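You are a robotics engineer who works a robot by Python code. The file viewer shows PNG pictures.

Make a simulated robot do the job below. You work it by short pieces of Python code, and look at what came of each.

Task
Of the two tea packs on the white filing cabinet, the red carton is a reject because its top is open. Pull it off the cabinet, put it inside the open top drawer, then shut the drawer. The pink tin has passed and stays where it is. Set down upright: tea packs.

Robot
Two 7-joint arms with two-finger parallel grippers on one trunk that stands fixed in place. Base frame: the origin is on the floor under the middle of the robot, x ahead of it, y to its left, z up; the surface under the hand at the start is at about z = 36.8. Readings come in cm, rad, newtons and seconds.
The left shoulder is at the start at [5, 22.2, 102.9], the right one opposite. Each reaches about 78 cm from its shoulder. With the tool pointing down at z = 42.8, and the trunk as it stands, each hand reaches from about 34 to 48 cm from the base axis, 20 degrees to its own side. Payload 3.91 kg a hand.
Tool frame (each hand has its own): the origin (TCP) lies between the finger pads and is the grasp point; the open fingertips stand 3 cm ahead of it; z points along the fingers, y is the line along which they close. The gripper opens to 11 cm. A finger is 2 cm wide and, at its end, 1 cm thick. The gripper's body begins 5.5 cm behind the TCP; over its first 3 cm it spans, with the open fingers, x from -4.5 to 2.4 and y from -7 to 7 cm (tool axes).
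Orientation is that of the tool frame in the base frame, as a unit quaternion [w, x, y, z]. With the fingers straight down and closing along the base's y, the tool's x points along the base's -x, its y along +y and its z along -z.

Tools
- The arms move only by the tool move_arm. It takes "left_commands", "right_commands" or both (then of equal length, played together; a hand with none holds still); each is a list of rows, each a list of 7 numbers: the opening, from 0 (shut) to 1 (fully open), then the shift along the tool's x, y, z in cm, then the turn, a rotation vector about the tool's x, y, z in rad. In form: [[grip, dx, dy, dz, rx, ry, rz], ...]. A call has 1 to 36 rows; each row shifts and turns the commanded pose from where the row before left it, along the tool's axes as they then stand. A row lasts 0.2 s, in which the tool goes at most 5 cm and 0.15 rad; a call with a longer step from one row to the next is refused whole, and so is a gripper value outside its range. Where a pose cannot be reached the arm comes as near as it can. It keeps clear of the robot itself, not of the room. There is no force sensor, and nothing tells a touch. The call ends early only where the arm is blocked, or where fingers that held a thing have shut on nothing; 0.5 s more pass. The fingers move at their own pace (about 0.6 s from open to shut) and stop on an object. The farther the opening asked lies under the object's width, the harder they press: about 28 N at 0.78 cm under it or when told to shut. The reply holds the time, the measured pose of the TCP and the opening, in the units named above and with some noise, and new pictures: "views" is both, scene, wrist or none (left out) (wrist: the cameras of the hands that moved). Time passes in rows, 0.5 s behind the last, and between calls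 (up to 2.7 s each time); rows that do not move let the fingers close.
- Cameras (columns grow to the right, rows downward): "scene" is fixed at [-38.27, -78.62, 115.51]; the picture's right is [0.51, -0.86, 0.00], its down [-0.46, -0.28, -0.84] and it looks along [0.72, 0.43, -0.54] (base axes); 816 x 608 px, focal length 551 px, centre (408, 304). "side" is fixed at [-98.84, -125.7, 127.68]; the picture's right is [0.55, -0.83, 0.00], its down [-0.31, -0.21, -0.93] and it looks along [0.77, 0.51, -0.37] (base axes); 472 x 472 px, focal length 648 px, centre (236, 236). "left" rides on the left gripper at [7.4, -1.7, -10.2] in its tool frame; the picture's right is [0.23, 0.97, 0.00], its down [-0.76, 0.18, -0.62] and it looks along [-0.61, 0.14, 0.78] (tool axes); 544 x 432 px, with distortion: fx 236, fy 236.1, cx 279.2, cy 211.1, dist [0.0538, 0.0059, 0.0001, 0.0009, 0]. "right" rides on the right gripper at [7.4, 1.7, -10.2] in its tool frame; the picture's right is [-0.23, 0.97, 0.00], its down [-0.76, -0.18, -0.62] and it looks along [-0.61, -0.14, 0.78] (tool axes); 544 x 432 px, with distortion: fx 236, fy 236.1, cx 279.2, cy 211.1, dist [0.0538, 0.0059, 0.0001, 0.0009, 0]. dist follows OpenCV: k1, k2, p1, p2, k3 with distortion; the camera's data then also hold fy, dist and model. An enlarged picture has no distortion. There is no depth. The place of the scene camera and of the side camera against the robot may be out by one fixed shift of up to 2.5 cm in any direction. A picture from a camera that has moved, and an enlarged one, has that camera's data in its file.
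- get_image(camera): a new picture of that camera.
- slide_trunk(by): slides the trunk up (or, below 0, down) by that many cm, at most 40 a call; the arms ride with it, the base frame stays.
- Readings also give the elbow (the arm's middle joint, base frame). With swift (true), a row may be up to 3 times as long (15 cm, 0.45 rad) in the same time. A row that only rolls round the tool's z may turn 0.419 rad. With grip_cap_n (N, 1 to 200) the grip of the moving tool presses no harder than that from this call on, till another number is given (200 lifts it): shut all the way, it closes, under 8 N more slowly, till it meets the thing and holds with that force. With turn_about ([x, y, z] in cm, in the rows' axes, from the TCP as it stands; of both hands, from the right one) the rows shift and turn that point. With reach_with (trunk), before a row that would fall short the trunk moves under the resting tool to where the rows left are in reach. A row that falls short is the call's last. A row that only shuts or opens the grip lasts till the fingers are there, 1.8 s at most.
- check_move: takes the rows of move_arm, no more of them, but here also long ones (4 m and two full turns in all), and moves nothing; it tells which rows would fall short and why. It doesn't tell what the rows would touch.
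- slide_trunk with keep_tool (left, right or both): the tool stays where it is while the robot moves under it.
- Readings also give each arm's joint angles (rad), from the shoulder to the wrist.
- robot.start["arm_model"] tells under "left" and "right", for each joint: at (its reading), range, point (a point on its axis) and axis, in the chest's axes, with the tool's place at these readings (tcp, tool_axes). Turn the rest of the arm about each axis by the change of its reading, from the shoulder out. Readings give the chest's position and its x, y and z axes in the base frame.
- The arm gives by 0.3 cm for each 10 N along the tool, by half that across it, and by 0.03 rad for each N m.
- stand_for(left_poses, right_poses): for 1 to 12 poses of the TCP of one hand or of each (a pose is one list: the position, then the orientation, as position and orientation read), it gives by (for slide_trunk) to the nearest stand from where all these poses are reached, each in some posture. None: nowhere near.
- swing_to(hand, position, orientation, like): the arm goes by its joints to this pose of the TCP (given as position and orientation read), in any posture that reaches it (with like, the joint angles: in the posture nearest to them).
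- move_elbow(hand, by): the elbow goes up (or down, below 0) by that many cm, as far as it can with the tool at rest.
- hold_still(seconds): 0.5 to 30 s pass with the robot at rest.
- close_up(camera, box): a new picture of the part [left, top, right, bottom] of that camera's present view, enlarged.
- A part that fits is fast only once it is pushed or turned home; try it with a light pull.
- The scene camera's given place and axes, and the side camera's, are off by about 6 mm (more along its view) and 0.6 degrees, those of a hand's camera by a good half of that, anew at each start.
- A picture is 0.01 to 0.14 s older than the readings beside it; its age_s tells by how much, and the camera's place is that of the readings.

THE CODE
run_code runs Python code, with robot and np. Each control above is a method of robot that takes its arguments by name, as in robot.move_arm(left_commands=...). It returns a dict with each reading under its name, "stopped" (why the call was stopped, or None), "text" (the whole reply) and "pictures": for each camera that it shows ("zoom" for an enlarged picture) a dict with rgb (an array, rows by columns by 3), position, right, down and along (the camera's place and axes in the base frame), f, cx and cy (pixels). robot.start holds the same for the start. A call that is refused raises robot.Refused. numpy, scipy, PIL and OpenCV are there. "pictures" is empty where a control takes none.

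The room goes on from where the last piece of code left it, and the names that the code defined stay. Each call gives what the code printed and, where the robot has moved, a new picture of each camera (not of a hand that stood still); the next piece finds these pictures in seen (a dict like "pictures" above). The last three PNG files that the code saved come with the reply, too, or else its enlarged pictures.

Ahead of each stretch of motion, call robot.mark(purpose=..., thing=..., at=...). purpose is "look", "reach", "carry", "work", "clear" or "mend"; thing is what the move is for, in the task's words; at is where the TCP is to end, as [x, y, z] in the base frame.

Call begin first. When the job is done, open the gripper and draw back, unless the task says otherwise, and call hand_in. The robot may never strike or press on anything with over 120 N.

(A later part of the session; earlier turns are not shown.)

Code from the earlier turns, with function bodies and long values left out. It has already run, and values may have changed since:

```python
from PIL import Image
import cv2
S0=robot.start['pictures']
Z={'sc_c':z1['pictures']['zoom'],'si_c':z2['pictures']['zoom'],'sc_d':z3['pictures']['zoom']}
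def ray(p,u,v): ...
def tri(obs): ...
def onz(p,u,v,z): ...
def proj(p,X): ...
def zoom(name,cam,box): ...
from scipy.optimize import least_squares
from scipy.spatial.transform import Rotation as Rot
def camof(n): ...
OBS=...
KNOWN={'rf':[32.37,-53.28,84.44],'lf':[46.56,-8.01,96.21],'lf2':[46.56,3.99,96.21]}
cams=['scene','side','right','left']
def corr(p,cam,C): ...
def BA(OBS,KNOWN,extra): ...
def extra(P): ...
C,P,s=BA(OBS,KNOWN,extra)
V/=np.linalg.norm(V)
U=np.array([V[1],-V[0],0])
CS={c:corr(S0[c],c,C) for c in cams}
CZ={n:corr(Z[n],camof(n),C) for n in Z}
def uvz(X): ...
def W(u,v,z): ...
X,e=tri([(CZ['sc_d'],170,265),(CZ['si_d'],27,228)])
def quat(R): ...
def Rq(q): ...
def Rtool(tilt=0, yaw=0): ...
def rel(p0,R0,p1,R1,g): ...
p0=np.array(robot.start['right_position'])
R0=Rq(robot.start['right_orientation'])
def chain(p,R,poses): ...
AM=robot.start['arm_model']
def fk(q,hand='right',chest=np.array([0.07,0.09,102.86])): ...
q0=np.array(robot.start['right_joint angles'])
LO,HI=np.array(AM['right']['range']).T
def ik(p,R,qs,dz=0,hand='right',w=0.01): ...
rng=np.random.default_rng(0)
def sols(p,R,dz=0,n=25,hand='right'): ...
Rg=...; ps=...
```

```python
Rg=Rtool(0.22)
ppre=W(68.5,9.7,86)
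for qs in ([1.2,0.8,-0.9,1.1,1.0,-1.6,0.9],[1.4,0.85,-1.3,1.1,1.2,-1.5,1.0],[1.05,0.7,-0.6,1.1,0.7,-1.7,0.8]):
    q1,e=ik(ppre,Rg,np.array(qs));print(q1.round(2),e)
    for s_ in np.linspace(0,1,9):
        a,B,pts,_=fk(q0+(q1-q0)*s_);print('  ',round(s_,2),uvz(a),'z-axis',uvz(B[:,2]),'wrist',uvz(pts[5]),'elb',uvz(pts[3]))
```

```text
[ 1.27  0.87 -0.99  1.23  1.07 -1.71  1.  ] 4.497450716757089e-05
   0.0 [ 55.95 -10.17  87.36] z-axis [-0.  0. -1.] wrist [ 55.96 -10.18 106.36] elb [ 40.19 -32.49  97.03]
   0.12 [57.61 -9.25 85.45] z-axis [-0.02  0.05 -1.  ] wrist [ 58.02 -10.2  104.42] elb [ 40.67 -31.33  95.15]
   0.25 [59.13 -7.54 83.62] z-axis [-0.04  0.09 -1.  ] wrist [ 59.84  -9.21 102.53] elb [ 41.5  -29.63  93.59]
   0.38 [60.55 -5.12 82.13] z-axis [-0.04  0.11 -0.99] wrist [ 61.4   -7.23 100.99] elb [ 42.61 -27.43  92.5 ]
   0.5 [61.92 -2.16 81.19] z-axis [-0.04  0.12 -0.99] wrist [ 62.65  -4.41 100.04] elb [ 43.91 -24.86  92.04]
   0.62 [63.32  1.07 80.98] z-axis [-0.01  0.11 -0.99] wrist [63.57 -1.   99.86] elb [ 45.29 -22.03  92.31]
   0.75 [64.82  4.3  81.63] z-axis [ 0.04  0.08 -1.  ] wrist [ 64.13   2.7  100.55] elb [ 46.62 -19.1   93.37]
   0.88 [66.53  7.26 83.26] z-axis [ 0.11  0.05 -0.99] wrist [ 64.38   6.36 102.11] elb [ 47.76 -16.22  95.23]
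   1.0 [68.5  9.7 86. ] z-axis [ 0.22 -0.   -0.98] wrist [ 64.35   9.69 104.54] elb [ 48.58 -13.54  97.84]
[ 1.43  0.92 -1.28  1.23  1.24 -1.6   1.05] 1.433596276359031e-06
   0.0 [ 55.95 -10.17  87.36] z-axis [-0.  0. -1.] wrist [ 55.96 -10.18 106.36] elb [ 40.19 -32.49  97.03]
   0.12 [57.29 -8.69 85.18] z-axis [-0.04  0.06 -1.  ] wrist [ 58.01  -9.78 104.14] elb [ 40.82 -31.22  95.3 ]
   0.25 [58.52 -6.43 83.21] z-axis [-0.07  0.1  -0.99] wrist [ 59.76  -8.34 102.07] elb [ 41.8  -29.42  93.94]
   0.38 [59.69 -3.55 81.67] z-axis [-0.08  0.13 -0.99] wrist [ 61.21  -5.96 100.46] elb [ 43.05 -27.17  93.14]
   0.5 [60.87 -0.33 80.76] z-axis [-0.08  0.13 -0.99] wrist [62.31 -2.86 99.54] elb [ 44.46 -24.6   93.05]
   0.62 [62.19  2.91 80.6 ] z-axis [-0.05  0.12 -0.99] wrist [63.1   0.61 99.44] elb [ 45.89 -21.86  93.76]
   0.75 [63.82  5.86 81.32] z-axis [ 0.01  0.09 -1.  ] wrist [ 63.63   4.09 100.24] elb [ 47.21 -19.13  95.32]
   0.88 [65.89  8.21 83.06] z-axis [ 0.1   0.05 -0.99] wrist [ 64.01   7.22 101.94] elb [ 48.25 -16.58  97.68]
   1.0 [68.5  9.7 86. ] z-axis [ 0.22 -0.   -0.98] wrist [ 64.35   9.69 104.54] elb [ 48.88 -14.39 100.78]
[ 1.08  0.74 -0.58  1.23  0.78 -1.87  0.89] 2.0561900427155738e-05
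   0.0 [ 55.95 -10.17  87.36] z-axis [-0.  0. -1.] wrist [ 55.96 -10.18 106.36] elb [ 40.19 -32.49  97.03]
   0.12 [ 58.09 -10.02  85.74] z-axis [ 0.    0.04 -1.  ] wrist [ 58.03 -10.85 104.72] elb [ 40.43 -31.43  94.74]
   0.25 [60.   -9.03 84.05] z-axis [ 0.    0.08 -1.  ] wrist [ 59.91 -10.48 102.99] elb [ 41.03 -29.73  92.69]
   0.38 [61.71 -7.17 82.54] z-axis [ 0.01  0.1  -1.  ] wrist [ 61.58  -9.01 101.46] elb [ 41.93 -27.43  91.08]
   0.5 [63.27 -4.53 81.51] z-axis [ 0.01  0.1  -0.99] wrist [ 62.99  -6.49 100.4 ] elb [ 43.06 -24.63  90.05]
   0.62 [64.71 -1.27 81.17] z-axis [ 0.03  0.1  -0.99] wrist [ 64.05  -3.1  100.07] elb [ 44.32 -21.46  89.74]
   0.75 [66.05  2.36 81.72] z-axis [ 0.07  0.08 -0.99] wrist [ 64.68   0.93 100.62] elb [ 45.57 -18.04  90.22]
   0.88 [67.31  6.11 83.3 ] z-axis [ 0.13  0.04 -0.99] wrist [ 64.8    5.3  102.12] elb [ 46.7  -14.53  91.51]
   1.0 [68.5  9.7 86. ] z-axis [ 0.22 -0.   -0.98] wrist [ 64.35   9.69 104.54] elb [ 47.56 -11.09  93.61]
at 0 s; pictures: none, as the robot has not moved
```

```python
from scipy.spatial.transform import Slerp
def ease(n):
    t=np.arange(1,n+1)/n; return 0.5*(t+ (3*t*t-2*t**3)) if n<4 else 0.3*t+0.7*(3*t*t-2*t**3)
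def bez(ctrl,s):
    c=[np.array(a,float) for a in ctrl]
    while len(c)>1: c=[(1-s)*a+s*b for a,b in zip(c[:-1],c[1:])]
    return c[0]
def seg(ctrl,Ra,Rb,n,ga,gb=None,rp=1.0):
    gb=ga if gb is None else gb
    sl=Slerp([0,1],Rot.from_matrix([Ra,Rb]))
    return [(bez(ctrl,s),sl(min(1,s)**rp).as_matrix(),float(ga+(gb-ga)*min(s,1))) for s in ease(n)]
def chk(p,R,ps): return robot.check_move(right_commands=chain(p,R,ps))['text'][:110]
for t in (0.2,0.25,0.3):
  for zz,uu in ((84.5,67.5),(86,68),(84.5,65)):
    for mid in (W(61,0,85.5),W(58,6,85),W(64,-4,84)):
        Rg=Rtool(t)
        ps=seg([p0,mid,W(uu,9.7,zz)],R0,Rg,9,1)+[(W(71.5,9.7,74.6),Rg,1),(W(71.5,9.7,74.6),Rtool(0.08),1)]
        print(t,zz,uu,uvz(mid),chk(p0,R0,ps))
```

```text
0.2 84.5 67.5 [61.  -0.  85.5] every row is in reach
0.2 84.5 67.5 [58.  6. 85.] every row is in reach
0.2 84.5 67.5 [64. -4. 84.] every row is in reach
0.2 86 68 [61.  -0.  85.5] every row is in reach
0.2 86 68 [58.  6. 85.] every row is in reach
0.2 86 68 [64. -4. 84.] every row is in reach
0.2 84.5 65 [61.  -0.  85.5] every row is in reach
0.2 84.5 65 [58.  6. 85.] every row is in reach
0.2 84.5 65 [64. -4. 84.] every row is in reach
0.25 84.5 67.5 [61.  -0.  85.5] every row is in reach
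0.25 84.5 67.5 [58.  6. 85.] every row is in reach
0.25 84.5 67.5 [64. -4. 84.] every row is in reach
0.25 86 68 [61.  -0.  85.5] every row is in reach
0.25 86 68 [58.  6. 85.] every row is in reach
0.25 86 68 [64. -4. 84.] every row is in reach
0.25 84.5 65 [61.  -0.  85.5] every row is in reach
0.25 84.5 65 [58.  6. 85.] every row is in reach
0.25 84.5 65 [64. -4. 84.] every row is in reach
0.3 84.5 67.5 [61.  -0.  85.5] every row is in reach
0.3 84.5 67.5 [58.  6. 85.] right hand would fall short: row 10, 11 (row 10: joint 1, 2 at its end (1 is at the shoulder); short by 2.5 cm
0.3 84.5 67.5 [64. -4. 84.] every row is in reach
0.3 86 68 [61.  -0.  85.5] every row is in reach
0.3 86 68 [58.  6. 85.] every row is in reach
0.3 86 68 [64. -4. 84.] every row is in reach
0.3 84.5 65 [61.  -0.  85.5] every row is in reach
0.3 84.5 65 [58.  6. 85.] every row is in reach
0.3 84.5 65 [64. -4. 84.] every row is in reach
at 0 s; pictures: scene, side
```

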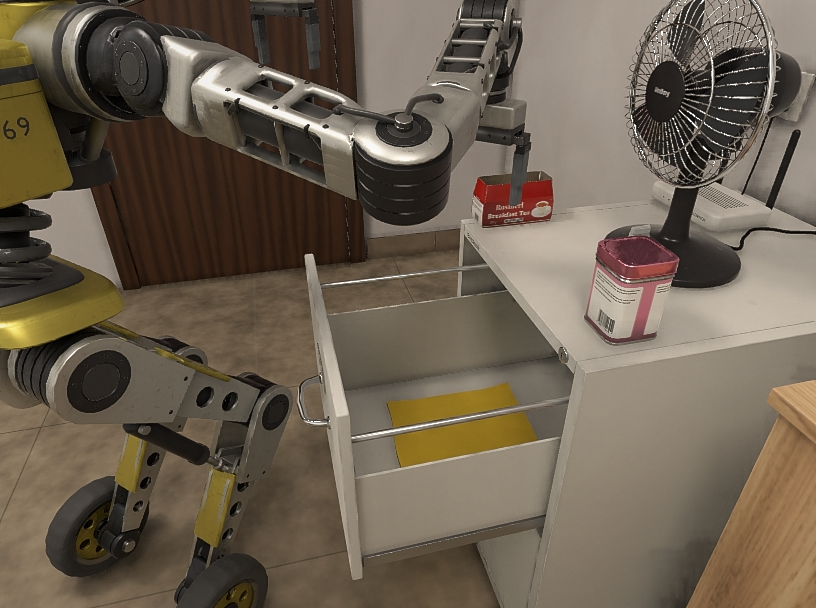

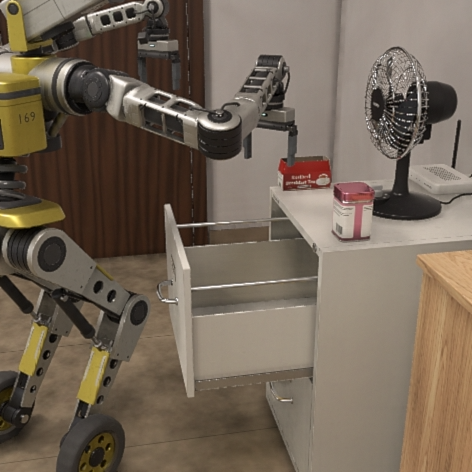

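```python
Rg=Rtool(0.2)
pG=W(71.7,9.7,74.8); ppre=pG-10.2*Rg[:,2]
ps=seg([p0,W(62.5,0,86),ppre],R0,Rg,9,1)
print(chk(p0,R0,ps+[(pG,Rg,1),(pG,Rtool(0.08),1)]))
cur=[p0,R0]
def go(ps,**kw):
    rows=chain(cur[0],cur[1],ps)
    r=robot.move_arm(right_commands=rows,**kw)
    cur[0],cur[1]=ps[-1][0],ps[-1][1]
    print(r['text']);print('cmd',uvz(cur[0]),'meas',uvz(r['right_position']),'rot err',Rot.from_matrix(cur[1].T@Rq(r['right_orientation'])).as_rotvec(),'elbow',uvz(r['right_elbow']))
    return r
rows=np.array(chain(p0,R0,ps));print(np.linalg.norm(rows[:,1:4],axis=1),np.linalg.norm(rows[:,4:],axis=1))
if chk(p0,R0,ps+[(pG,Rg,1),(pG,Rtool(0.08),1)]).startswith('every'):
    robot.mark(purpose='reach',thing='red carton',at=[float(a) for a in pG])
    r=go(ps)
```

```text
every row is in reach
[1.407 2.395 3.096 3.512 3.646 3.499 3.074 2.371 1.391] [0.046 0.079 0.102 0.116 0.121 0.116 0.102 0.079 0.046]
time: 2.3
left_position: [46.55, -1.5, 99.22]
left_orientation: [0.0, 0.0, 1.0, 0.001]
left_gripper_width: 11.01
left_joint angles: [1.827, 0.105, -1.417, 1.227, -1.386, 1.822, -1.976]
left_elbow: [33.82, 23.48, 110.81]
right_position: [56.13, -42.35, 84.89]
right_orientation: [0.09, 0.38, 0.92, -0.038]
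right_gripper_width: 11.0
right_joint angles: [-1.061, 2.438, 0.553, 1.133, 2.075, -1.079, 0.949]
right_elbow: [26.35, -40.79, 112.91]
right joints allow a turn about the tool's z of: [2.094, -4.014]
trunk travel left (down, up): [-27.1, 21.2]
chest position: [0.07, 0.09, 102.86]
chest axes: [[1.0, 0.0, 0.0001], [0.0, 1.0, -0.0001], [-0.0001, 0.0001, 1.0]]
cmd [69.67  9.7  84.8 ] meas [69.65  9.63 84.89] rot err [ 0.001  0.004 -0.   ] elbow [ 47.46 -10.29 112.91]
at 2 s; pictures: scene, right, side
```

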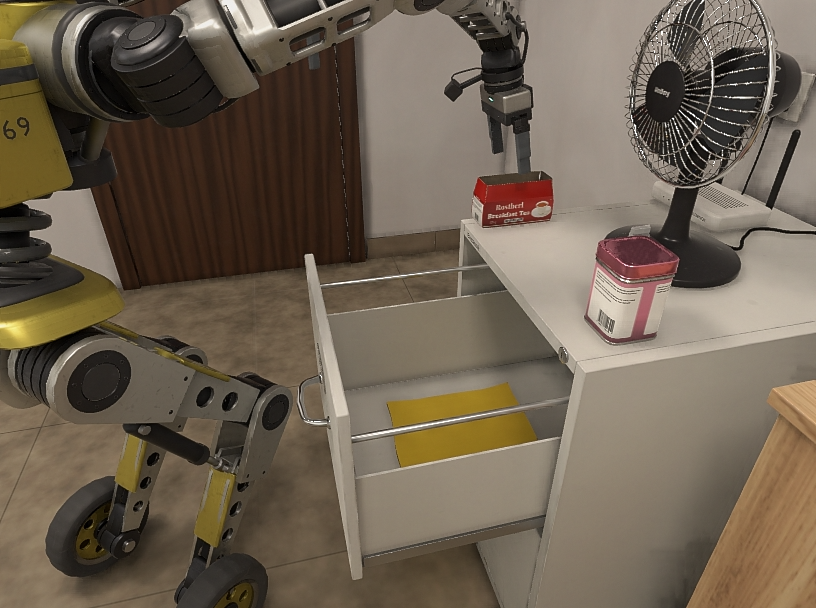

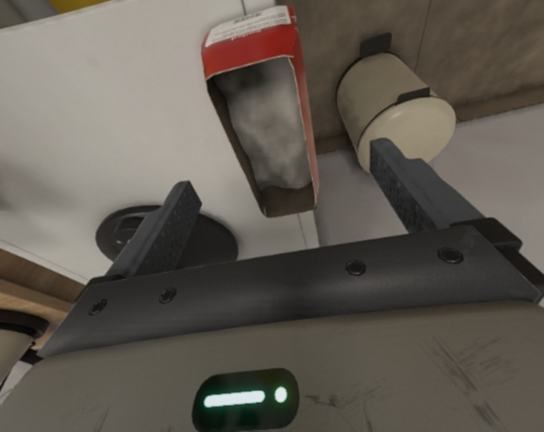

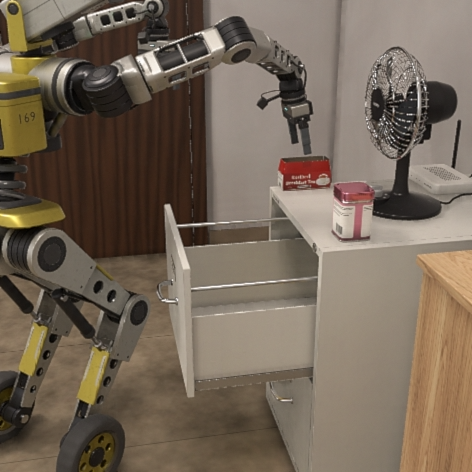

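```python
z=zoom('r_d','right',[150,0,390,230])
cz=corr(z,'right',C)
im=z['rgb'].copy()
for n in ['topNL','topFL','topFR','topNR','foldNL','foldFL','botNL','botFL']:
    px=proj(cz,P[n])[0];print(n,px.round(1));cv2.circle(im,tuple(int(round(a)) for a in px),3,(0,255,0),1)
Image.fromarray(im).resize((im.shape[1]*2,im.shape[0]*2),Image.BICUBIC).save('ov.png')
for uu in (44,47,50,52):
  for vv in (-10,-4,-14):
    ps=[(pG,Rg,1),(pG+[0,0,4],Rg,1),(W(uu,vv,78),Rg,1),(W(51,vv,60),Rg,1),(W(54,vv,40.8),Rg,1)]
    print(uu,vv,chk(cur[0],cur[1],ps))
```

```text
topNL [170.5 145.1]
topFL [317.  100.7]
topFR [371.5 390.6]
topNR [275.2 406.9]
foldNL [162.7 100.2]
foldFL [348.4  47.5]
botNL [180.3  52.8]
botFL [312.2  11.5]
44 -10 right hand would fall short: row 1, 2, 4, 5 (row 1: joint 1, 2 at its end (1 is at the shoulder); short by 4.2
44 -4 right hand would fall short: row 1, 2, 4, 5 (row 1: joint 1, 2 at its end (1 is at the shoulder); short by 4.2
44 -14 right hand would fall short: row 1, 2 (row 1: joint 1, 2 at its end (1 is at the shoulder); short by 4.2 cm an
47 -10 right hand would fall short: row 1, 2, 4, 5 (row 1: joint 1, 2 at its end (1 is at the shoulder); short by 4.2
47 -4 right hand would fall short: row 1, 2, 4, 5 (row 1: joint 1, 2 at its end (1 is at the shoulder); short by 4.2
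47 -14 right hand would fall short: row 1, 2 (row 1: joint 1, 2 at its end (1 is at the shoulder); short by 4.2 cm an
50 -10 right hand would fall short: row 1, 2, 4, 5 (row 1: joint 1, 2 at its end (1 is at the shoulder); short by 4.2
50 -4 right hand would fall short: row 1, 2, 4, 5 (row 1: joint 1, 2 at its end (1 is at the shoulder); short by 4.2
50 -14 right hand would fall short: row 1, 2 (row 1: joint 1, 2 at its end (1 is at the shoulder); short by 4.2 cm an
52 -10 right hand would fall short: row 1, 2, 4, 5 (row 1: joint 1, 2 at its end (1 is at the shoulder); short by 4.2
52 -4 right hand would fall short: row 1, 2, 4, 5 (row 1: joint 1, 2 at its end (1 is at the shoulder); short by 4.2
52 -14 right hand would fall short: row 1, 2 (row 1: joint 1, 2 at its end (1 is at the shoulder); short by 4.2 cm an
at 2 s; pictures: scene, side, r_d.png, ov.png
```

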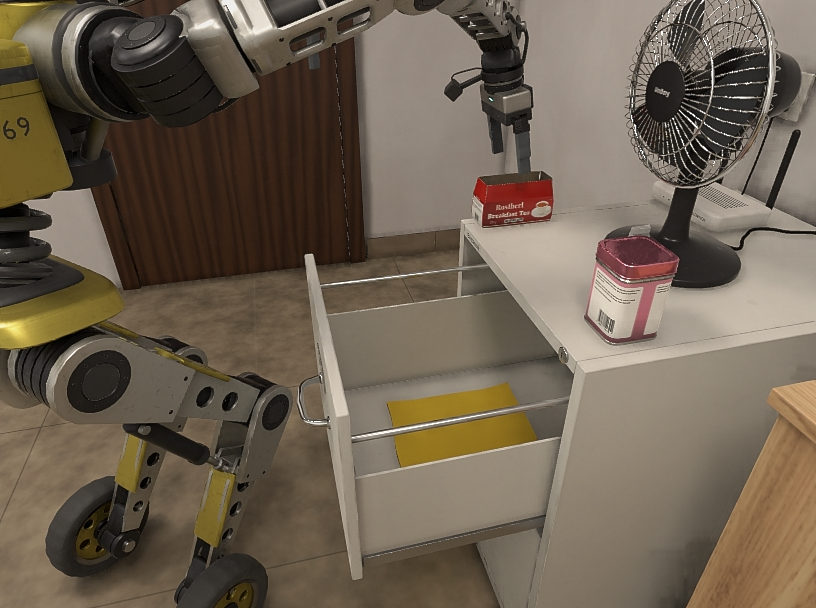

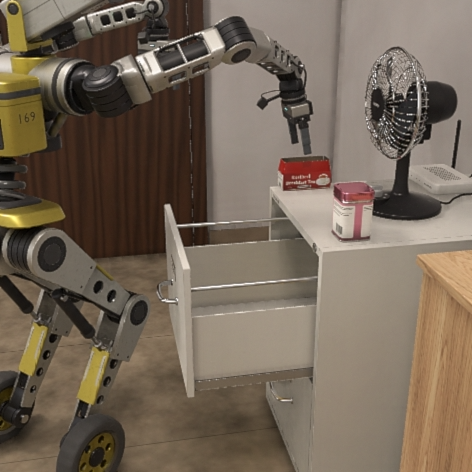

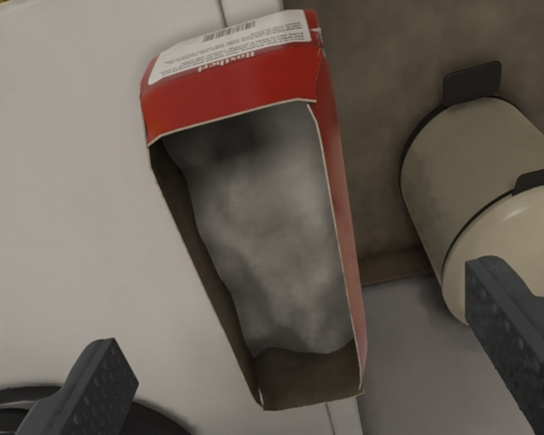

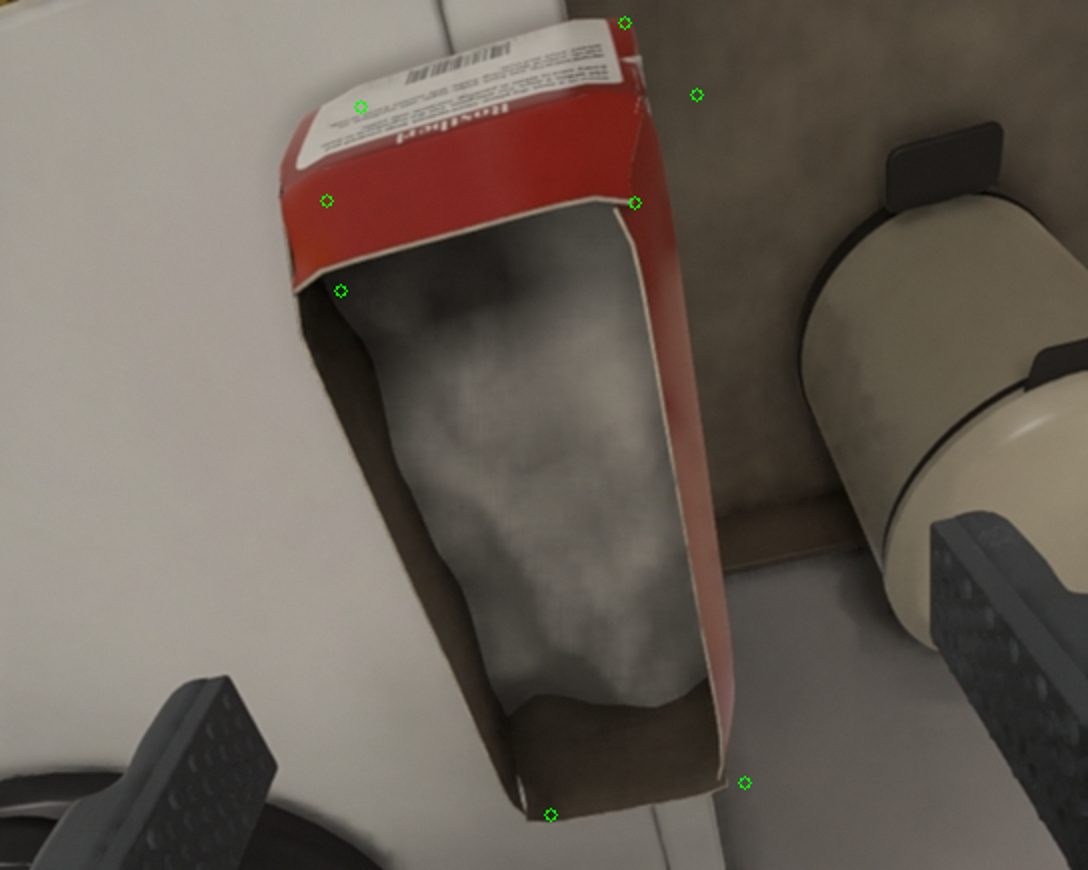

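```python
zoom('sc_leg','scene',[20,320,380,608])
zoom('si_leg','side',[0,210,260,470])
OBS['topNL'].append(('r_d',148,147));OBS['topFL'].append(('r_d',316,101));OBS['topFR'].append(('r_d',362,393));OBS['topNR'].append(('r_d',263,409));OBS['foldNL'].append(('r_d',141,96));OBS['foldFL'].append(('r_d',323,55))
C,P,s=BA(OBS,KNOWN,extra)
print(s.cost,C)
v_=P['farc']-P['nearc'];print('yaw',np.degrees(np.arctan2(v_[1],v_[0])))
for n in P: print(n,uvz(P[n]))
```

```text
12.383373869264787 (array([ 0.115,  0.682, -0.684]), {'scene': (array([0.258, 0.065, 1.566]), array([ 0.002, -0.003,  0.001])), 'side': (array([-0.333, -0.078, -0.528]), array([-0.004,  0.001, -0.001])), 'right': (array([0.007, 0.241, 0.159]), array([-0.003,  0.   ,  0.001])), 'left': (array([-0.066, -0.044, -0.241]), array([ 0.001, -0.002, -0.   ]))})
yaw 45.07990744271471
farc [62.24 11.37 70.77]
farseam [62.26  9.27 70.75]
nearc [ 62.22 -35.73  70.78]
nearseam [ 62.22 -33.54  70.77]
lock [ 61.7  -30.72  69.82]
clothFB [70.9   1.04 36.85]
clothFF [44.75  1.47 37.02]
botNL [64.89  6.87 70.79]
botNR [78.63  6.86 70.78]
topNL [65.2   6.74 79.04]
topFL [65.25 11.72 78.9 ]
topFR [77.85 11.63 79.07]
topNR [77.73  6.75 79.07]
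foldNL [64.69  6.25 76.04]
foldNR [78.27  6.35 75.98]
foldFL [64.97 12.24 75.96]
botFL [64.85 12.27 70.78]
dFO [31.97  9.21 68.23]
dNO [ 31.88 -33.11  68.22]
dNI [ 33.37 -33.13  68.21]
dNB [ 31.86 -33.11  35.31]
hN [ 31.76 -17.03  52.18]
hF [31.85 -6.25 52.17]
railN [ 33.77 -31.51  62.57]
rf [ 60.56 -14.92  84.34]
lf [38.5  27.21 96.23]
lf2 [30.12 35.69 96.16]
at 2 s; pictures: sc_leg.png, si_leg.png
```

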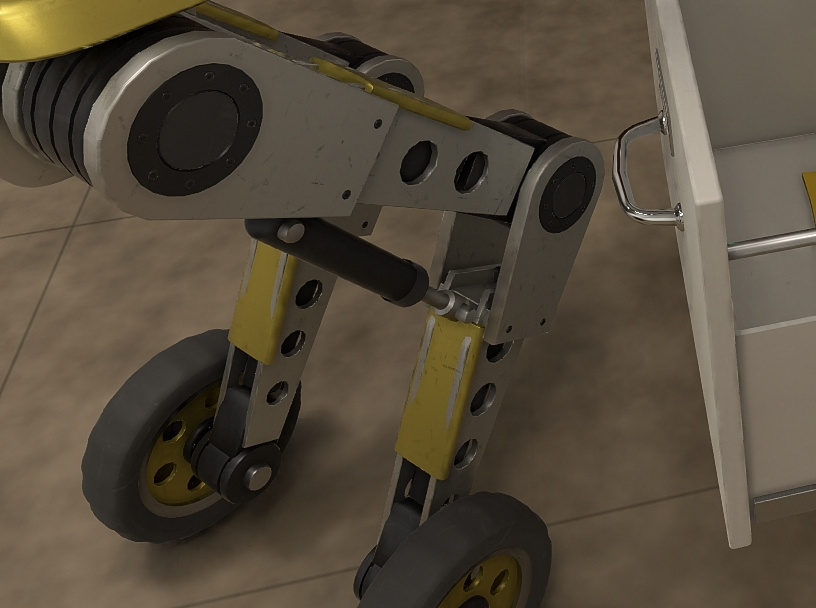

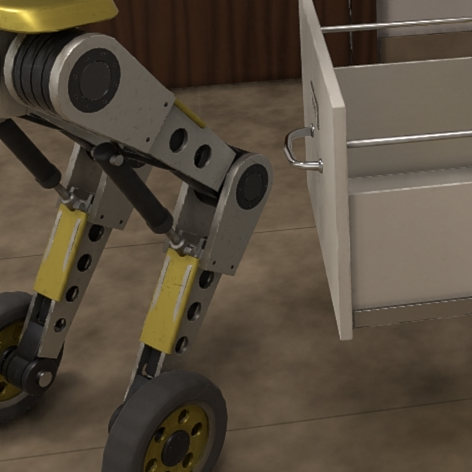

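```python
CZ={n:corr(Z[n],camof(n),C) for n in Z}
for n,a,b in [('hip',(200,130),(95,81)),('knee',(569,194),(253,187)),('ankleL',(259,479),(46,379))]:
    X,e=tri([(CZ['sc_leg'],*a),(CZ['si_leg'],*b)]);print(n,X,e,uvz(X))
for t in (0.2,0.3,0.35,0.4,0.5):
    for uu in (71.5,70.5,69.5):
        print(t,uu,robot.check_move(right_commands=chain(cur[0],cur[1],[(W(uu,9.3,75.0),Rtool(t),1)]))['text'][:140])
qn=np.array(r['right_joint angles'])
for dz in (0,-3,-4,-5,-6,-7,-8):
    q,e=ik(W(71.3,9.3,74.9),Rtool(0.2),qn,dz);print(dz,q.round(2),round(e,2))
```

```text
hip [-10.96 -16.62  68.24] [0.03, 0.03] [  3.97 -19.51  68.24]
knee [ 16.25 -16.43  40.73] [0.03, 0.03] [23.11 -0.17 40.73]
ankleL [-7.25  7.7  10.25] [0.1, 0.1] [-10.57   0.34  10.25]
0.2 71.5 right hand would fall short: row 1 (row 1: joint 1, 2 at its end (1 is at the shoulder); short by 3.6 cm and 0.0 rad; another posture of the
0.2 70.5 right hand would fall short: row 1 (row 1: joint 1, 2 at its end (1 is at the shoulder); short by 2.6 cm and 0.0 rad; another posture of the
0.2 69.5 right hand would fall short: row 1 (row 1: joint 1, 2 at its end (1 is at the shoulder); short by 1.9 cm and 0.0 rad; another posture of the
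0.3 71.5 right hand would fall short: row 1 (row 1: joint 1, 2 at its end (1 is at the shoulder); short by 2.4 cm and 0.017 rad; another posture of t
0.3 70.5 right hand would fall short: row 1 (row 1: joint 1, 2 at its end (1 is at the shoulder); short by 1.3 cm and 0.017 rad; another posture of t
0.3 69.5 right hand would fall short: row 1 (row 1: joint 1, 2 at its end (1 is at the shoulder); short by 0.4 cm and 0.0 rad; another posture of the
0.35 71.5 right hand would fall short: row 1 (row 1: joint 1, 2 at its end (1 is at the shoulder); short by 1.8 cm and 0.017 rad; another posture of t
0.35 70.5 right hand would fall short: row 1 (row 1: joint 1, 2 at its end (1 is at the shoulder); short by 0.8 cm and 0.017 rad; another posture of t
0.35 69.5 every row is in reach
0.4 71.5 right hand would fall short: row 1 (row 1: joint 1, 2 at its end (1 is at the shoulder); short by 1.3 cm and 0.017 rad; another posture of t
0.4 70.5 every row is in reach
0.4 69.5 every row is in reach
0.5 71.5 right hand would fall short: row 1 (row 1: joint 1, 2 at its end (1 is at the shoulder); short by 0.6 cm and 0.017 rad; another posture of t
0.5 70.5 every row is in reach
0.5 69.5 every row is in reach
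0 [-1.15  2.57  0.22  1.14  2.39 -0.72  0.84] 2.18
-3 [-1.15  2.57  0.27  1.07  2.39 -0.83  0.81] 0.7
-4 [-1.15  2.57  0.29  1.04  2.38 -0.86  0.8 ] 0.26
-5 [-1.15  2.54  0.35  1.02  2.32 -0.91  0.82] 0.0
-6 [-1.13  2.53  0.36  1.03  2.3  -0.94  0.82] 0.0
-7 [-1.13  2.5   0.44  1.03  2.22 -0.98  0.85] 0.0
-8 [-1.11  2.49  0.46  1.04  2.2  -1.01  0.86] 0.0
at 2 s; pictures: scene, side
```

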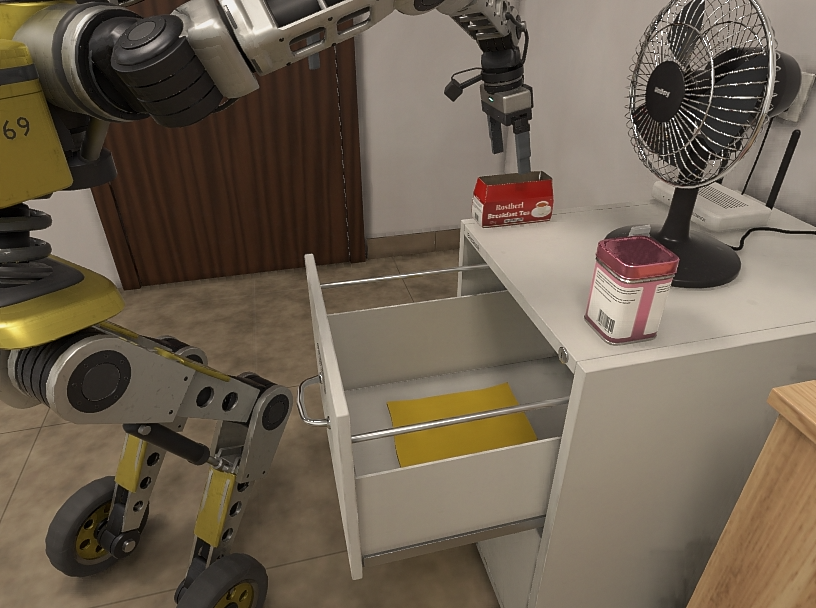

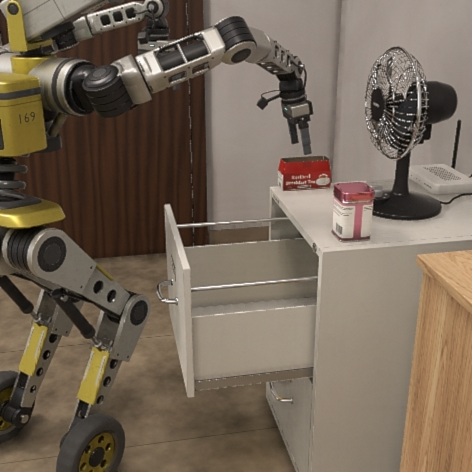

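```python
pG=W(71.3,9.3,74.9)
robot.mark(purpose='reach',thing='red carton',at=[float(a) for a in pG])
r=robot.slide_trunk(by=-6.5);print(r['text'])
cur[0]=cur[0]+[0,0,-6.5]
print(uvz(cur[0]),uvz(r['right_position']))
ps=seg([cur[0],pG],cur[1],Rg,3,1,0.85)
c=chk(cur[0],cur[1],ps);print(c)
if c.startswith('every') and r['stopped'] is None and np.linalg.norm(cur[0]-r['right_position'])<0.4:
    r=go(ps)
```

```text
time: 3.6
left_position: [46.45, -1.47, 92.79]
left_orientation: [0.0, 0.0, 1.0, 0.001]
left_gripper_width: 11.01
left_joint angles: [1.827, 0.103, -1.417, 1.227, -1.386, 1.822, -1.976]
left_elbow: [33.95, 23.32, 104.21]
right_position: [56.11, -42.37, 78.42]
right_orientation: [0.09, 0.38, 0.92, -0.038]
right_gripper_width: 11.0
right_joint angles: [-1.061, 2.435, 0.557, 1.134, 2.07, -1.079, 0.949]
right_elbow: [26.06, -41.0, 106.32]
trunk travel left (down, up): [-20.6, 27.7]
chest position: [-0.02, -0.01, 96.44]
chest axes: [[1.0, 0.0, 0.0], [0.0, 1.0, 0.0], [0.0, 0.0, 1.0]]
[69.67  9.7  78.3 ] [69.65  9.6  78.42]
every row is in reach
time: 4.7
left_position: [46.46, -1.45, 92.74]
left_orientation: [0.0, 0.0, 1.0, 0.001]
left_gripper_width: 11.01
left_joint angles: [1.827, 0.103, -1.417, 1.225, -1.386, 1.822, -1.976]
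left_elbow: [33.53, 23.37, 104.09]
right_position: [56.95, -43.71, 74.92]
right_orientation: [0.092, 0.379, 0.92, -0.039]
right_gripper_width: 9.32
right_joint angles: [-1.159, 2.466, 0.524, 1.038, 2.129, -1.009, 0.887]
right_elbow: [27.58, -39.97, 104.35]
right joints allow a turn about the tool's z of: [2.094, -3.84]
trunk travel left (down, up): [-20.6, 27.7]
chest position: [-0.03, -0.02, 96.36]
chest axes: [[1.0, 0.0, 0.0001], [0.0, 1.0, 0.0], [-0.0001, 0.0, 1.0]]
cmd [71.3  9.3 74.9] meas [71.19  9.24 74.92] rot err [ 0.002 -0.    -0.002] elbow [ 47.75  -8.84 104.35]
at 5 s; pictures: scene, right, left, side
```

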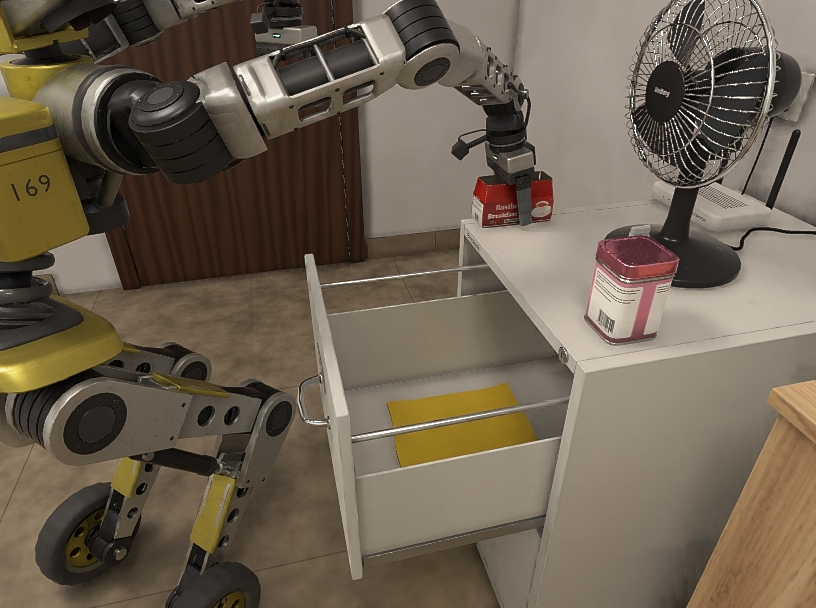

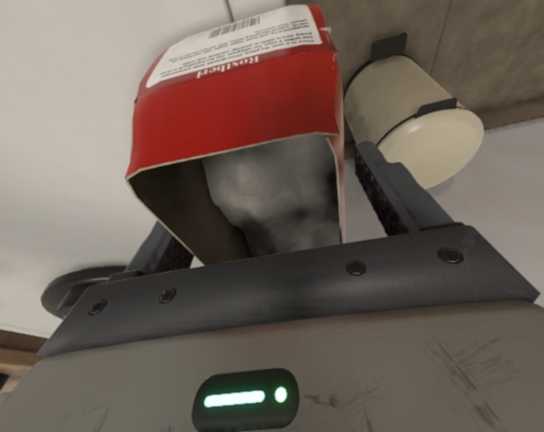

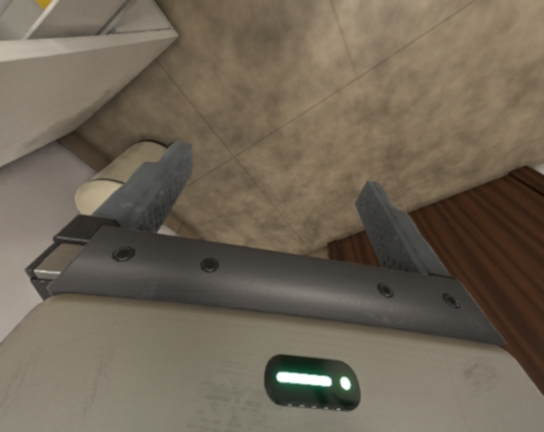

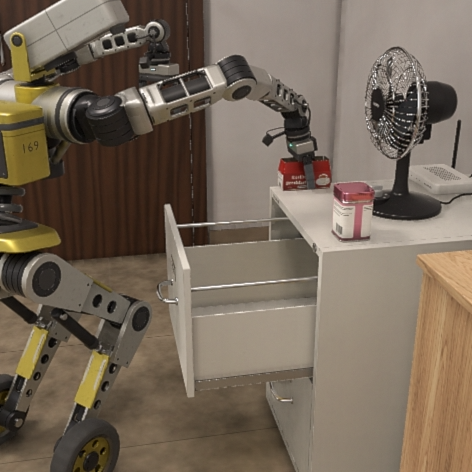

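```python
r=go([(cur[0],cur[1],0)],grip_cap_n=12)
zoom('sc_g','scene',[440,130,600,250])
```

```text
time: 6.5
left_position: [46.5, -1.43, 92.76]
left_orientation: [0.0, 0.0, 1.0, 0.001]
left_gripper_width: 11.01
left_joint angles: [1.827, 0.103, -1.417, 1.225, -1.386, 1.822, -1.976]
left_elbow: [33.88, 23.45, 104.23]
right_position: [56.96, -43.7, 74.87]
right_orientation: [0.092, 0.38, 0.92, -0.039]
right_gripper_width: 6.52
right_joint angles: [-1.159, 2.466, 0.525, 1.038, 2.129, -1.007, 0.887]
right_elbow: [27.41, -40.16, 104.41]
right joints allow a turn about the tool's z of: [2.094, -3.84]
trunk travel left (down, up): [-20.6, 27.7]
chest position: [-0.02, -0.02, 96.36]
chest axes: [[1.0, 0.0, 0.0], [0.0, 1.0, 0.0], [0.0, 0.0, 1.0]]
cmd [71.3  9.3 74.9] meas [71.19  9.26 74.87] rot err [ 0.002 -0.    -0.   ] elbow [ 47.76  -9.1  104.41]
at 7 s; pictures: scene, right, side, sc_g.png
```

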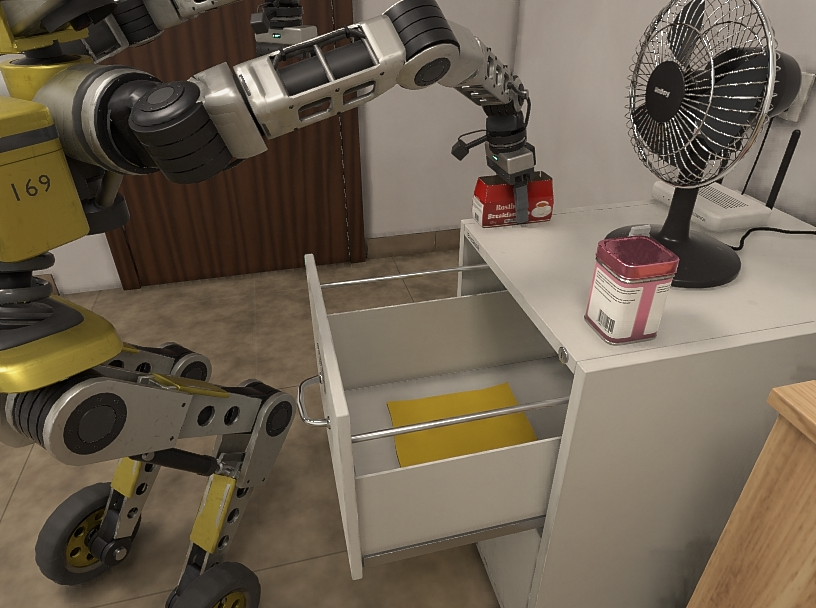

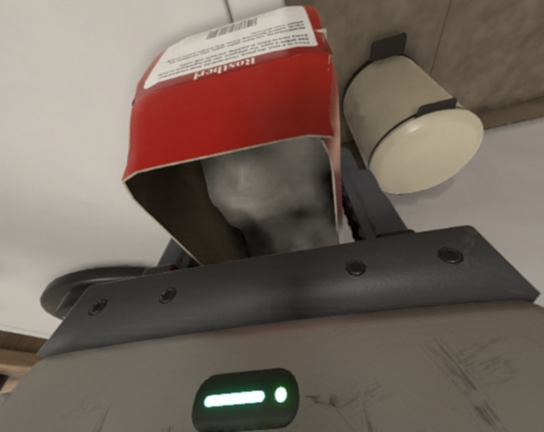

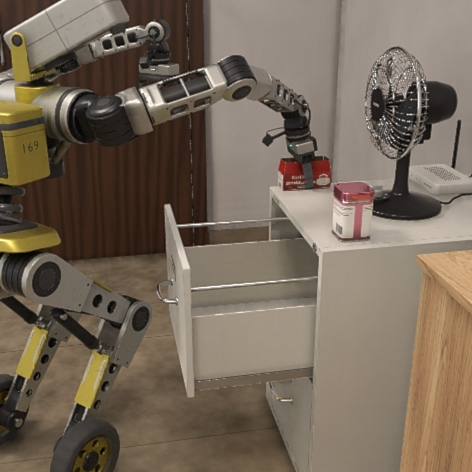

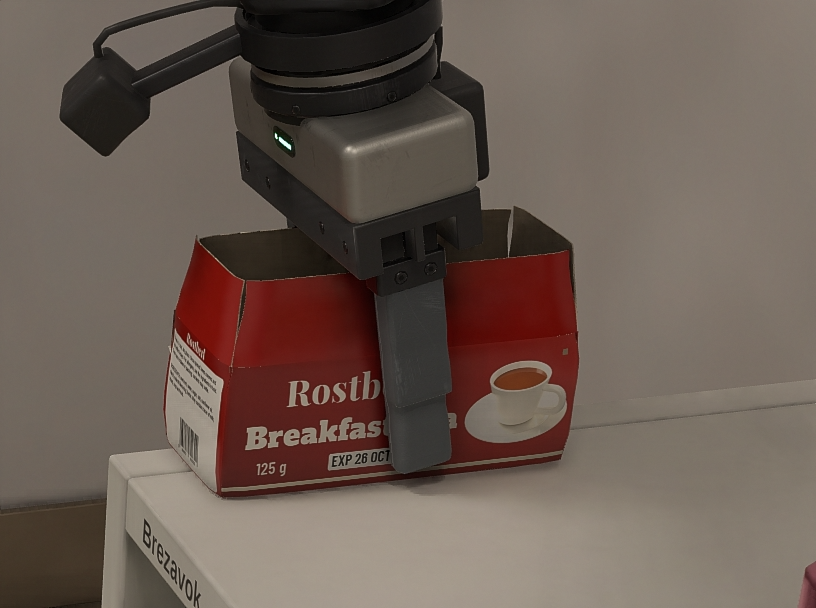

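```python
held0=seen['right']['rgb'].copy()
pP=W(54,-11,41.0)
robot.mark(purpose='carry',thing='red carton',at=[float(a) for a in pP])
r=robot.slide_trunk(by=6.5);print(r['text'])
cur[0]=cur[0]+[0,0,6.5]
print(uvz(cur[0]),uvz(r['right_position']))
for vv in (-8,-11,-14,-17):
  for mid in (W(58,8,81),W(60,-2,81),W(62,-10,81)):
    for zz in (78,74):
        a=W(51.5,vv,zz)
        ps=seg([cur[0],mid,a],Rg,Rg,10,0)+seg([a,W(52,vv,50),W(54,vv,41)],Rg,Rg,14,0)
        print(vv,uvz(mid),zz,chk(cur[0],cur[1],ps))
```

```text
time: 7.9
left_position: [46.58, -1.42, 99.19]
left_orientation: [0.0, 0.0, 1.0, 0.001]
left_gripper_width: 11.01
left_joint angles: [1.826, 0.105, -1.419, 1.225, -1.386, 1.82, -1.977]
left_elbow: [33.95, 23.46, 110.86]
right_position: [56.97, -43.65, 81.36]
right_orientation: [0.092, 0.38, 0.92, -0.039]
right_gripper_width: 6.52
right_joint angles: [-1.162, 2.466, 0.524, 1.037, 2.131, -1.005, 0.885]
right_elbow: [27.42, -40.02, 110.79]
trunk travel left (down, up): [-27.1, 21.2]
chest position: [-0.01, 0.02, 102.87]
chest axes: [[1.0, 0.0, -0.0002], [0.0, 1.0, 0.0002], [0.0002, -0.0002, 1.0]]
[71.3  9.3 81.4] [71.16  9.3  81.36]
-8 [58.  8. 81.] 78 right hand would fall short: row 16, 17, 18, 19, 20, 21, 22, 23, 24 (row 16: joint 1 at its end (1 is at the s
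-8 [58.  8. 81.] 74 right hand would fall short: row 15, 16, 17, 18, 19, 20, 21, 22, 23, 24 (row 15: joint 1 at its end (1 is at t
-8 [60. -2. 81.] 78 right hand would fall short: row 16, 17, 18, 19, 20, 21, 22, 23, 24 (row 16: joint 1 at its end (1 is at the s
-8 [60. -2. 81.] 74 right hand would fall short: row 15, 16, 17, 18, 19, 20, 21, 22, 23, 24 (row 15: joint 1 at its end (1 is at t
-8 [ 62. -10.  81.] 78 right hand would fall short: row 16, 17, 18, 19, 20, 21, 22, 23, 24 (row 16: joint 1 at its end (1 is at the s
-8 [ 62. -10.  81.] 74 right hand would fall short: row 15, 16, 17, 18, 19, 20, 21, 22, 23, 24 (row 15: joint 1 at its end (1 is at t
-11 [58.  8. 81.] 78 every row is in reach
-11 [58.  8. 81.] 74 right hand would fall short: row 15, 16, 17, 18, 19, 20, 21, 22, 23, 24 (row 15: joint 1 at its end (1 is at t
-11 [60. -2. 81.] 78 every row is in reach
-11 [60. -2. 81.] 74 every row is in reach
-11 [ 62. -10.  81.] 78 every row is in reach
-11 [ 62. -10.  81.] 74 every row is in reach
-14 [58.  8. 81.] 78 every row is in reach
-14 [58.  8. 81.] 74 every row is in reach
-14 [60. -2. 81.] 78 every row is in reach
-14 [60. -2. 81.] 74 every row is in reach
-14 [ 62. -10.  81.] 78 every row is in reach
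-14 [ 62. -10.  81.] 74 every row is in reach
-17 [58.  8. 81.] 78 every row is in reach
-17 [58.  8. 81.] 74 every row is in reach
-17 [60. -2. 81.] 78 every row is in reach
-17 [60. -2. 81.] 74 every row is in reach
-17 [ 62. -10.  81.] 78 every row is in reach
-17 [ 62. -10.  81.] 74 every row is in reach
at 8 s; pictures: scene, right, left, side
```

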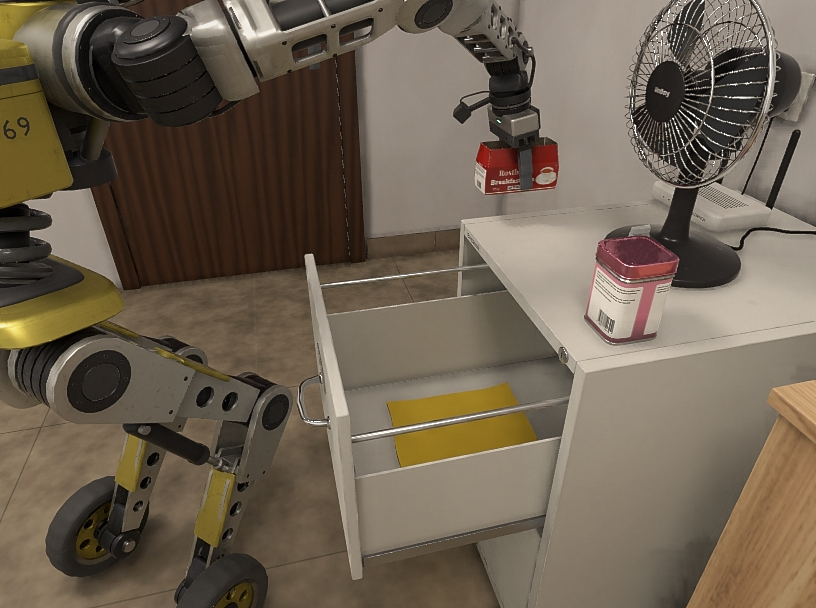

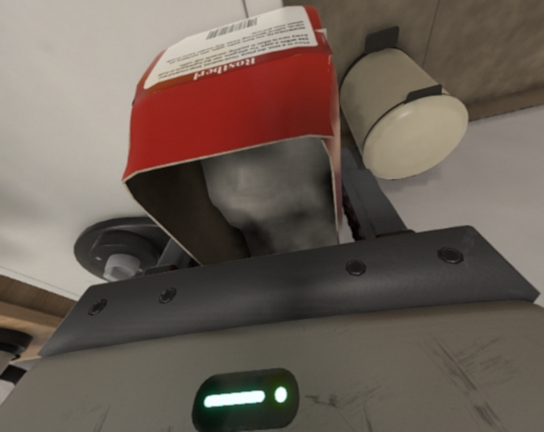

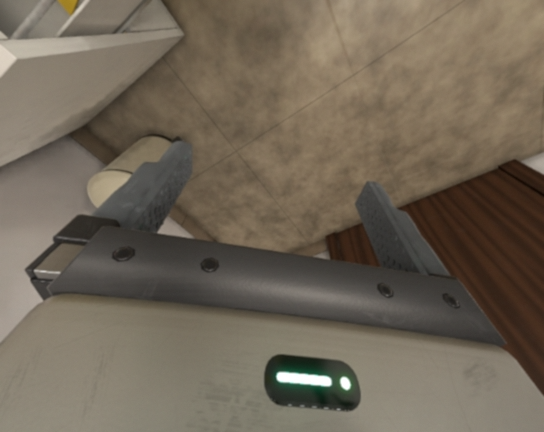

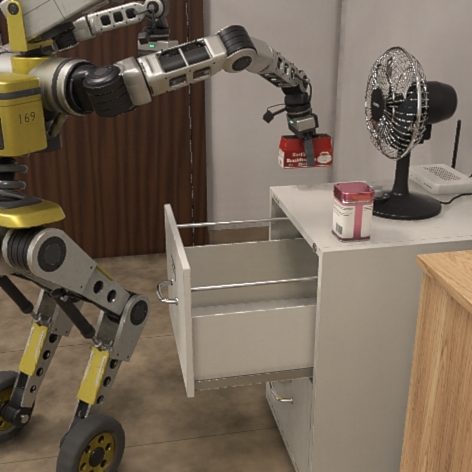

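```python
def sim(q,poses,pstart,Rstart,wt=np.ones(7),sub=6,dz=0):
    ch=np.array([0.0,0.0,102.86+dz]);out=[];pp,RR=pstart,Rstart;q=np.array(q,float)
    for p,R,g in poses:
        sl=Slerp([0,1],Rot.from_matrix([RR,R]))
        for k in range(1,sub+1):
            pt=pp+(p-pp)*k/sub;Rt=sl(k/sub).as_matrix()
            for it in range(3):
                a,B,pts,ax=fk(q,'right',ch)
                J=np.vstack([np.cross(ax,a-pts).T,30*ax.T])*wt
                e=np.concatenate([pt-a,30*Rot.from_matrix(Rt@B.T).as_rotvec()])
                for _ in range(2):
                    dq=wt*(J.T@np.linalg.solve(J@J.T+0.3*np.eye(6),e))
                    bad=((q<=LO+1e-6)&(dq<0))|((q>=HI-1e-6)&(dq>0));J[:,bad]=0
                q=np.clip(q+dq,LO,HI)
        pp,RR=p,R;a,B,pts,ax=fk(q,'right',ch);out.append((q.copy(),np.linalg.norm(a-p),pts))
    return out
o=sim(q0,seg([p0,W(62.5,0,86),ppre],R0,Rg,9,1),p0,R0)
for q,e,pts in o: print(q.round(2),round(e,2),uvz(pts[3]))
qn=np.array(r['right_joint angles'])
for vv in (-11,-14,-17):
    a=W(51.5,vv,78)
    ps=seg([cur[0],W(60,-2,81),a],Rg,Rg,10,0)+seg([a,W(52,vv,50),W(54,vv,41)],Rg,Rg,14,0)
    print(vv)
    for (q,e,pts),p in list(zip(sim(qn,ps,cur[0],cur[1]),ps))[1::2]: print(uvz(p[0]),q.round(2),round(e,2),uvz(pts[3]))
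```

```text
[-0.2   1.43  0.43  1.89  1.5  -1.82  0.31] 0.0 [ 40.88 -32.39  99.09]
[-0.23  1.62  0.29  1.84  1.62 -1.59  0.4 ] 0.0 [ 41.86 -31.58 104.53]
[-0.42  1.83  0.32  1.77  1.74 -1.37  0.5 ] 0.0 [ 43.05 -28.81 109.69]
[-0.6   1.98  0.39  1.68  1.82 -1.24  0.61] 0.0 [ 44.38 -25.23 112.24]
[-0.74  2.11  0.45  1.57  1.89 -1.16  0.72] 0.0 [ 45.54 -21.44 113.47]
[-0.86  2.22  0.5   1.44  1.94 -1.11  0.81] 0.0 [ 46.41 -17.78 113.82]
[-0.95  2.31  0.53  1.32  1.99 -1.09  0.88] 0.0 [ 46.97 -14.53 113.58]
[-1.02  2.39  0.56  1.21  2.03 -1.08  0.93] 0.0 [ 47.26 -11.98 113.05]
[-1.07  2.43  0.57  1.13  2.05 -1.08  0.96] 0.0 [ 47.37 -10.46 112.59]
-11
[68.35  6.34 81.25] [-1.01  2.37  0.42  1.3   2.04 -0.94  1.  ] 0.0 [ 47.28 -12.68 113.01]
[63.4   1.33 80.76] [-0.76  2.23  0.23  1.65  1.86 -0.87  1.17] 0.0 [ 45.71 -18.54 115.04]
[58.1  -4.1  79.85] [-0.45  2.11 -0.06  1.95  1.65 -0.84  1.31] 0.0 [ 43.23 -24.5  115.63]
[53.81 -8.57 78.75] [-0.17  2.11 -0.41  2.15  1.52 -0.75  1.4 ] 0.0 [ 40.58 -27.48 117.04]
[ 51.5 -11.   78. ] [-0.09  2.16 -0.59  2.24  1.43 -0.66  1.45] 0.0 [ 39.23 -28.04 118.33]
[ 51.59 -11.    73.56] [-0.2   2.01 -0.55  2.18  1.23 -0.69  1.57] 0.0 [ 41.41 -28.72 114.05]
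[ 51.8  -11.    66.39] [-0.37  1.68 -0.4   2.05  1.   -0.82  1.56] 0.0 [ 42.05 -31.35 104.6 ]
[ 52.15 -11.    58.47] [-0.28  1.27 -0.41  1.83  0.81 -0.95  1.35] 0.0 [ 38.53 -32.82  93.24]
[ 52.63 -11.    51.38] [-0.16  1.05 -0.51  1.57  0.71 -0.9   1.21] 0.0 [ 36.48 -30.73  87.06]
[ 53.18 -11.    46.  ] [-0.07  0.89 -0.57  1.32  0.68 -0.8   1.1 ] 0.0 [ 35.39 -27.94  83.33]
[ 53.68 -11.    42.6 ] [ 0.01  0.8  -0.6   1.12  0.69 -0.72  1.01] 0.0 [ 34.95 -25.45  81.24]
[ 54. -11.  41.] [ 0.05  0.75 -0.62  1.01  0.71 -0.68  0.95] 0.0 [ 34.84 -23.97  80.32]
-14
[68.35  6.29 81.25] [-1.01  2.37  0.42  1.3   2.04 -0.94  1.  ] 0.0 [ 47.27 -12.73 113.01]
[63.4   0.93 80.76] [-0.75  2.22  0.22  1.65  1.85 -0.87  1.17] 0.0 [ 45.64 -18.92 115.01]
[58.1  -5.3  79.85] [-0.38  2.08 -0.12  1.96  1.64 -0.85  1.29] 0.0 [ 42.74 -25.63 115.39]
[ 53.81 -10.83  78.75] [-0.08  2.13 -0.55  2.15  1.53 -0.7   1.33] 0.0 [ 39.43 -28.39 117.68]
[ 51.5 -14.   78. ] [ 0.    2.2  -0.75  2.24  1.45 -0.58  1.36] 0.0 [ 37.76 -28.81 119.32]
[ 51.59 -14.    73.56] [-0.08  2.05 -0.74  2.18  1.23 -0.6   1.5 ] 0.0 [ 40.07 -29.64 115.18]
[ 51.8  -14.    66.39] [-0.17  1.77 -0.7   2.05  1.   -0.69  1.56] 0.0 [ 41.63 -31.45 107.1 ]
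[ 52.15 -14.    58.47] [-0.18  1.45 -0.68  1.83  0.85 -0.76  1.45] 0.0 [ 40.43 -32.56  97.74]
[ 52.63 -14.    51.38] [-0.11  1.2  -0.72  1.57  0.77 -0.74  1.31] 0.0 [ 38.55 -31.37  90.63]
[ 53.18 -14.    46.  ] [-0.03  1.02 -0.76  1.32  0.77 -0.67  1.18] 0.0 [ 37.29 -29.02  86.09]
[ 53.68 -14.    42.6 ] [ 0.03  0.91 -0.79  1.12  0.8  -0.61  1.07] 0.0 [ 36.64 -26.73  83.47]
[ 54. -14.  41.] [ 0.07  0.85 -0.81  1.01  0.83 -0.57  1.  ] 0.0 [ 36.39 -25.33  82.28]
-17
[68.35  6.23 81.25] [-1.01  2.37  0.42  1.3   2.04 -0.94  1.  ] 0.0 [ 47.27 -12.78 113.02]
[63.4   0.52 80.76] [-0.74  2.21  0.21  1.66  1.85 -0.87  1.16] 0.0 [ 45.56 -19.3  114.96]
[58.1  -6.5  79.85] [-0.31  2.06 -0.19  1.97  1.63 -0.85  1.26] 0.0 [ 42.21 -26.66 115.22]
[ 53.81 -13.08  78.75] [-0.    2.16 -0.67  2.15  1.55 -0.65  1.26] 0.0 [ 38.33 -29.07 118.37]
[ 51.5 -17.   78. ] [ 0.07  2.24 -0.9   2.22  1.49 -0.51  1.24] 0.0 [ 36.43 -29.42 120.11]
[ 51.59 -17.    73.56] [ 0.01  2.09 -0.9   2.17  1.25 -0.52  1.41] 0.0 [ 38.84 -30.34 116.16]
[ 51.8  -17.    66.39] [-0.04  1.82 -0.91  2.03  1.   -0.58  1.53] 0.0 [ 40.88 -31.89 108.69]
[ 52.15 -17.    58.47] [-0.06  1.54 -0.91  1.82  0.86 -0.62  1.5 ] 0.0 [ 40.96 -32.48 100.31]
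[ 52.63 -17.    51.38] [-0.03  1.3  -0.92  1.56  0.81 -0.6   1.38] 0.0 [ 39.8  -31.55  93.23]
[ 53.18 -17.    46.  ] [ 0.03  1.11 -0.95  1.31  0.83 -0.54  1.24] 0.0 [ 38.68 -29.53  88.32]
[ 53.68 -17.    42.6 ] [ 0.08  0.99 -0.99  1.11  0.9  -0.49  1.11] 0.0 [ 38.   -27.42  85.37]
[ 54. -17.  41.] [ 0.12  0.93 -1.    0.99  0.96 -0.46  1.02] 0.0 [ 37.69 -26.1   83.99]
at 8 s; pictures: none, as the robot has not moved
```

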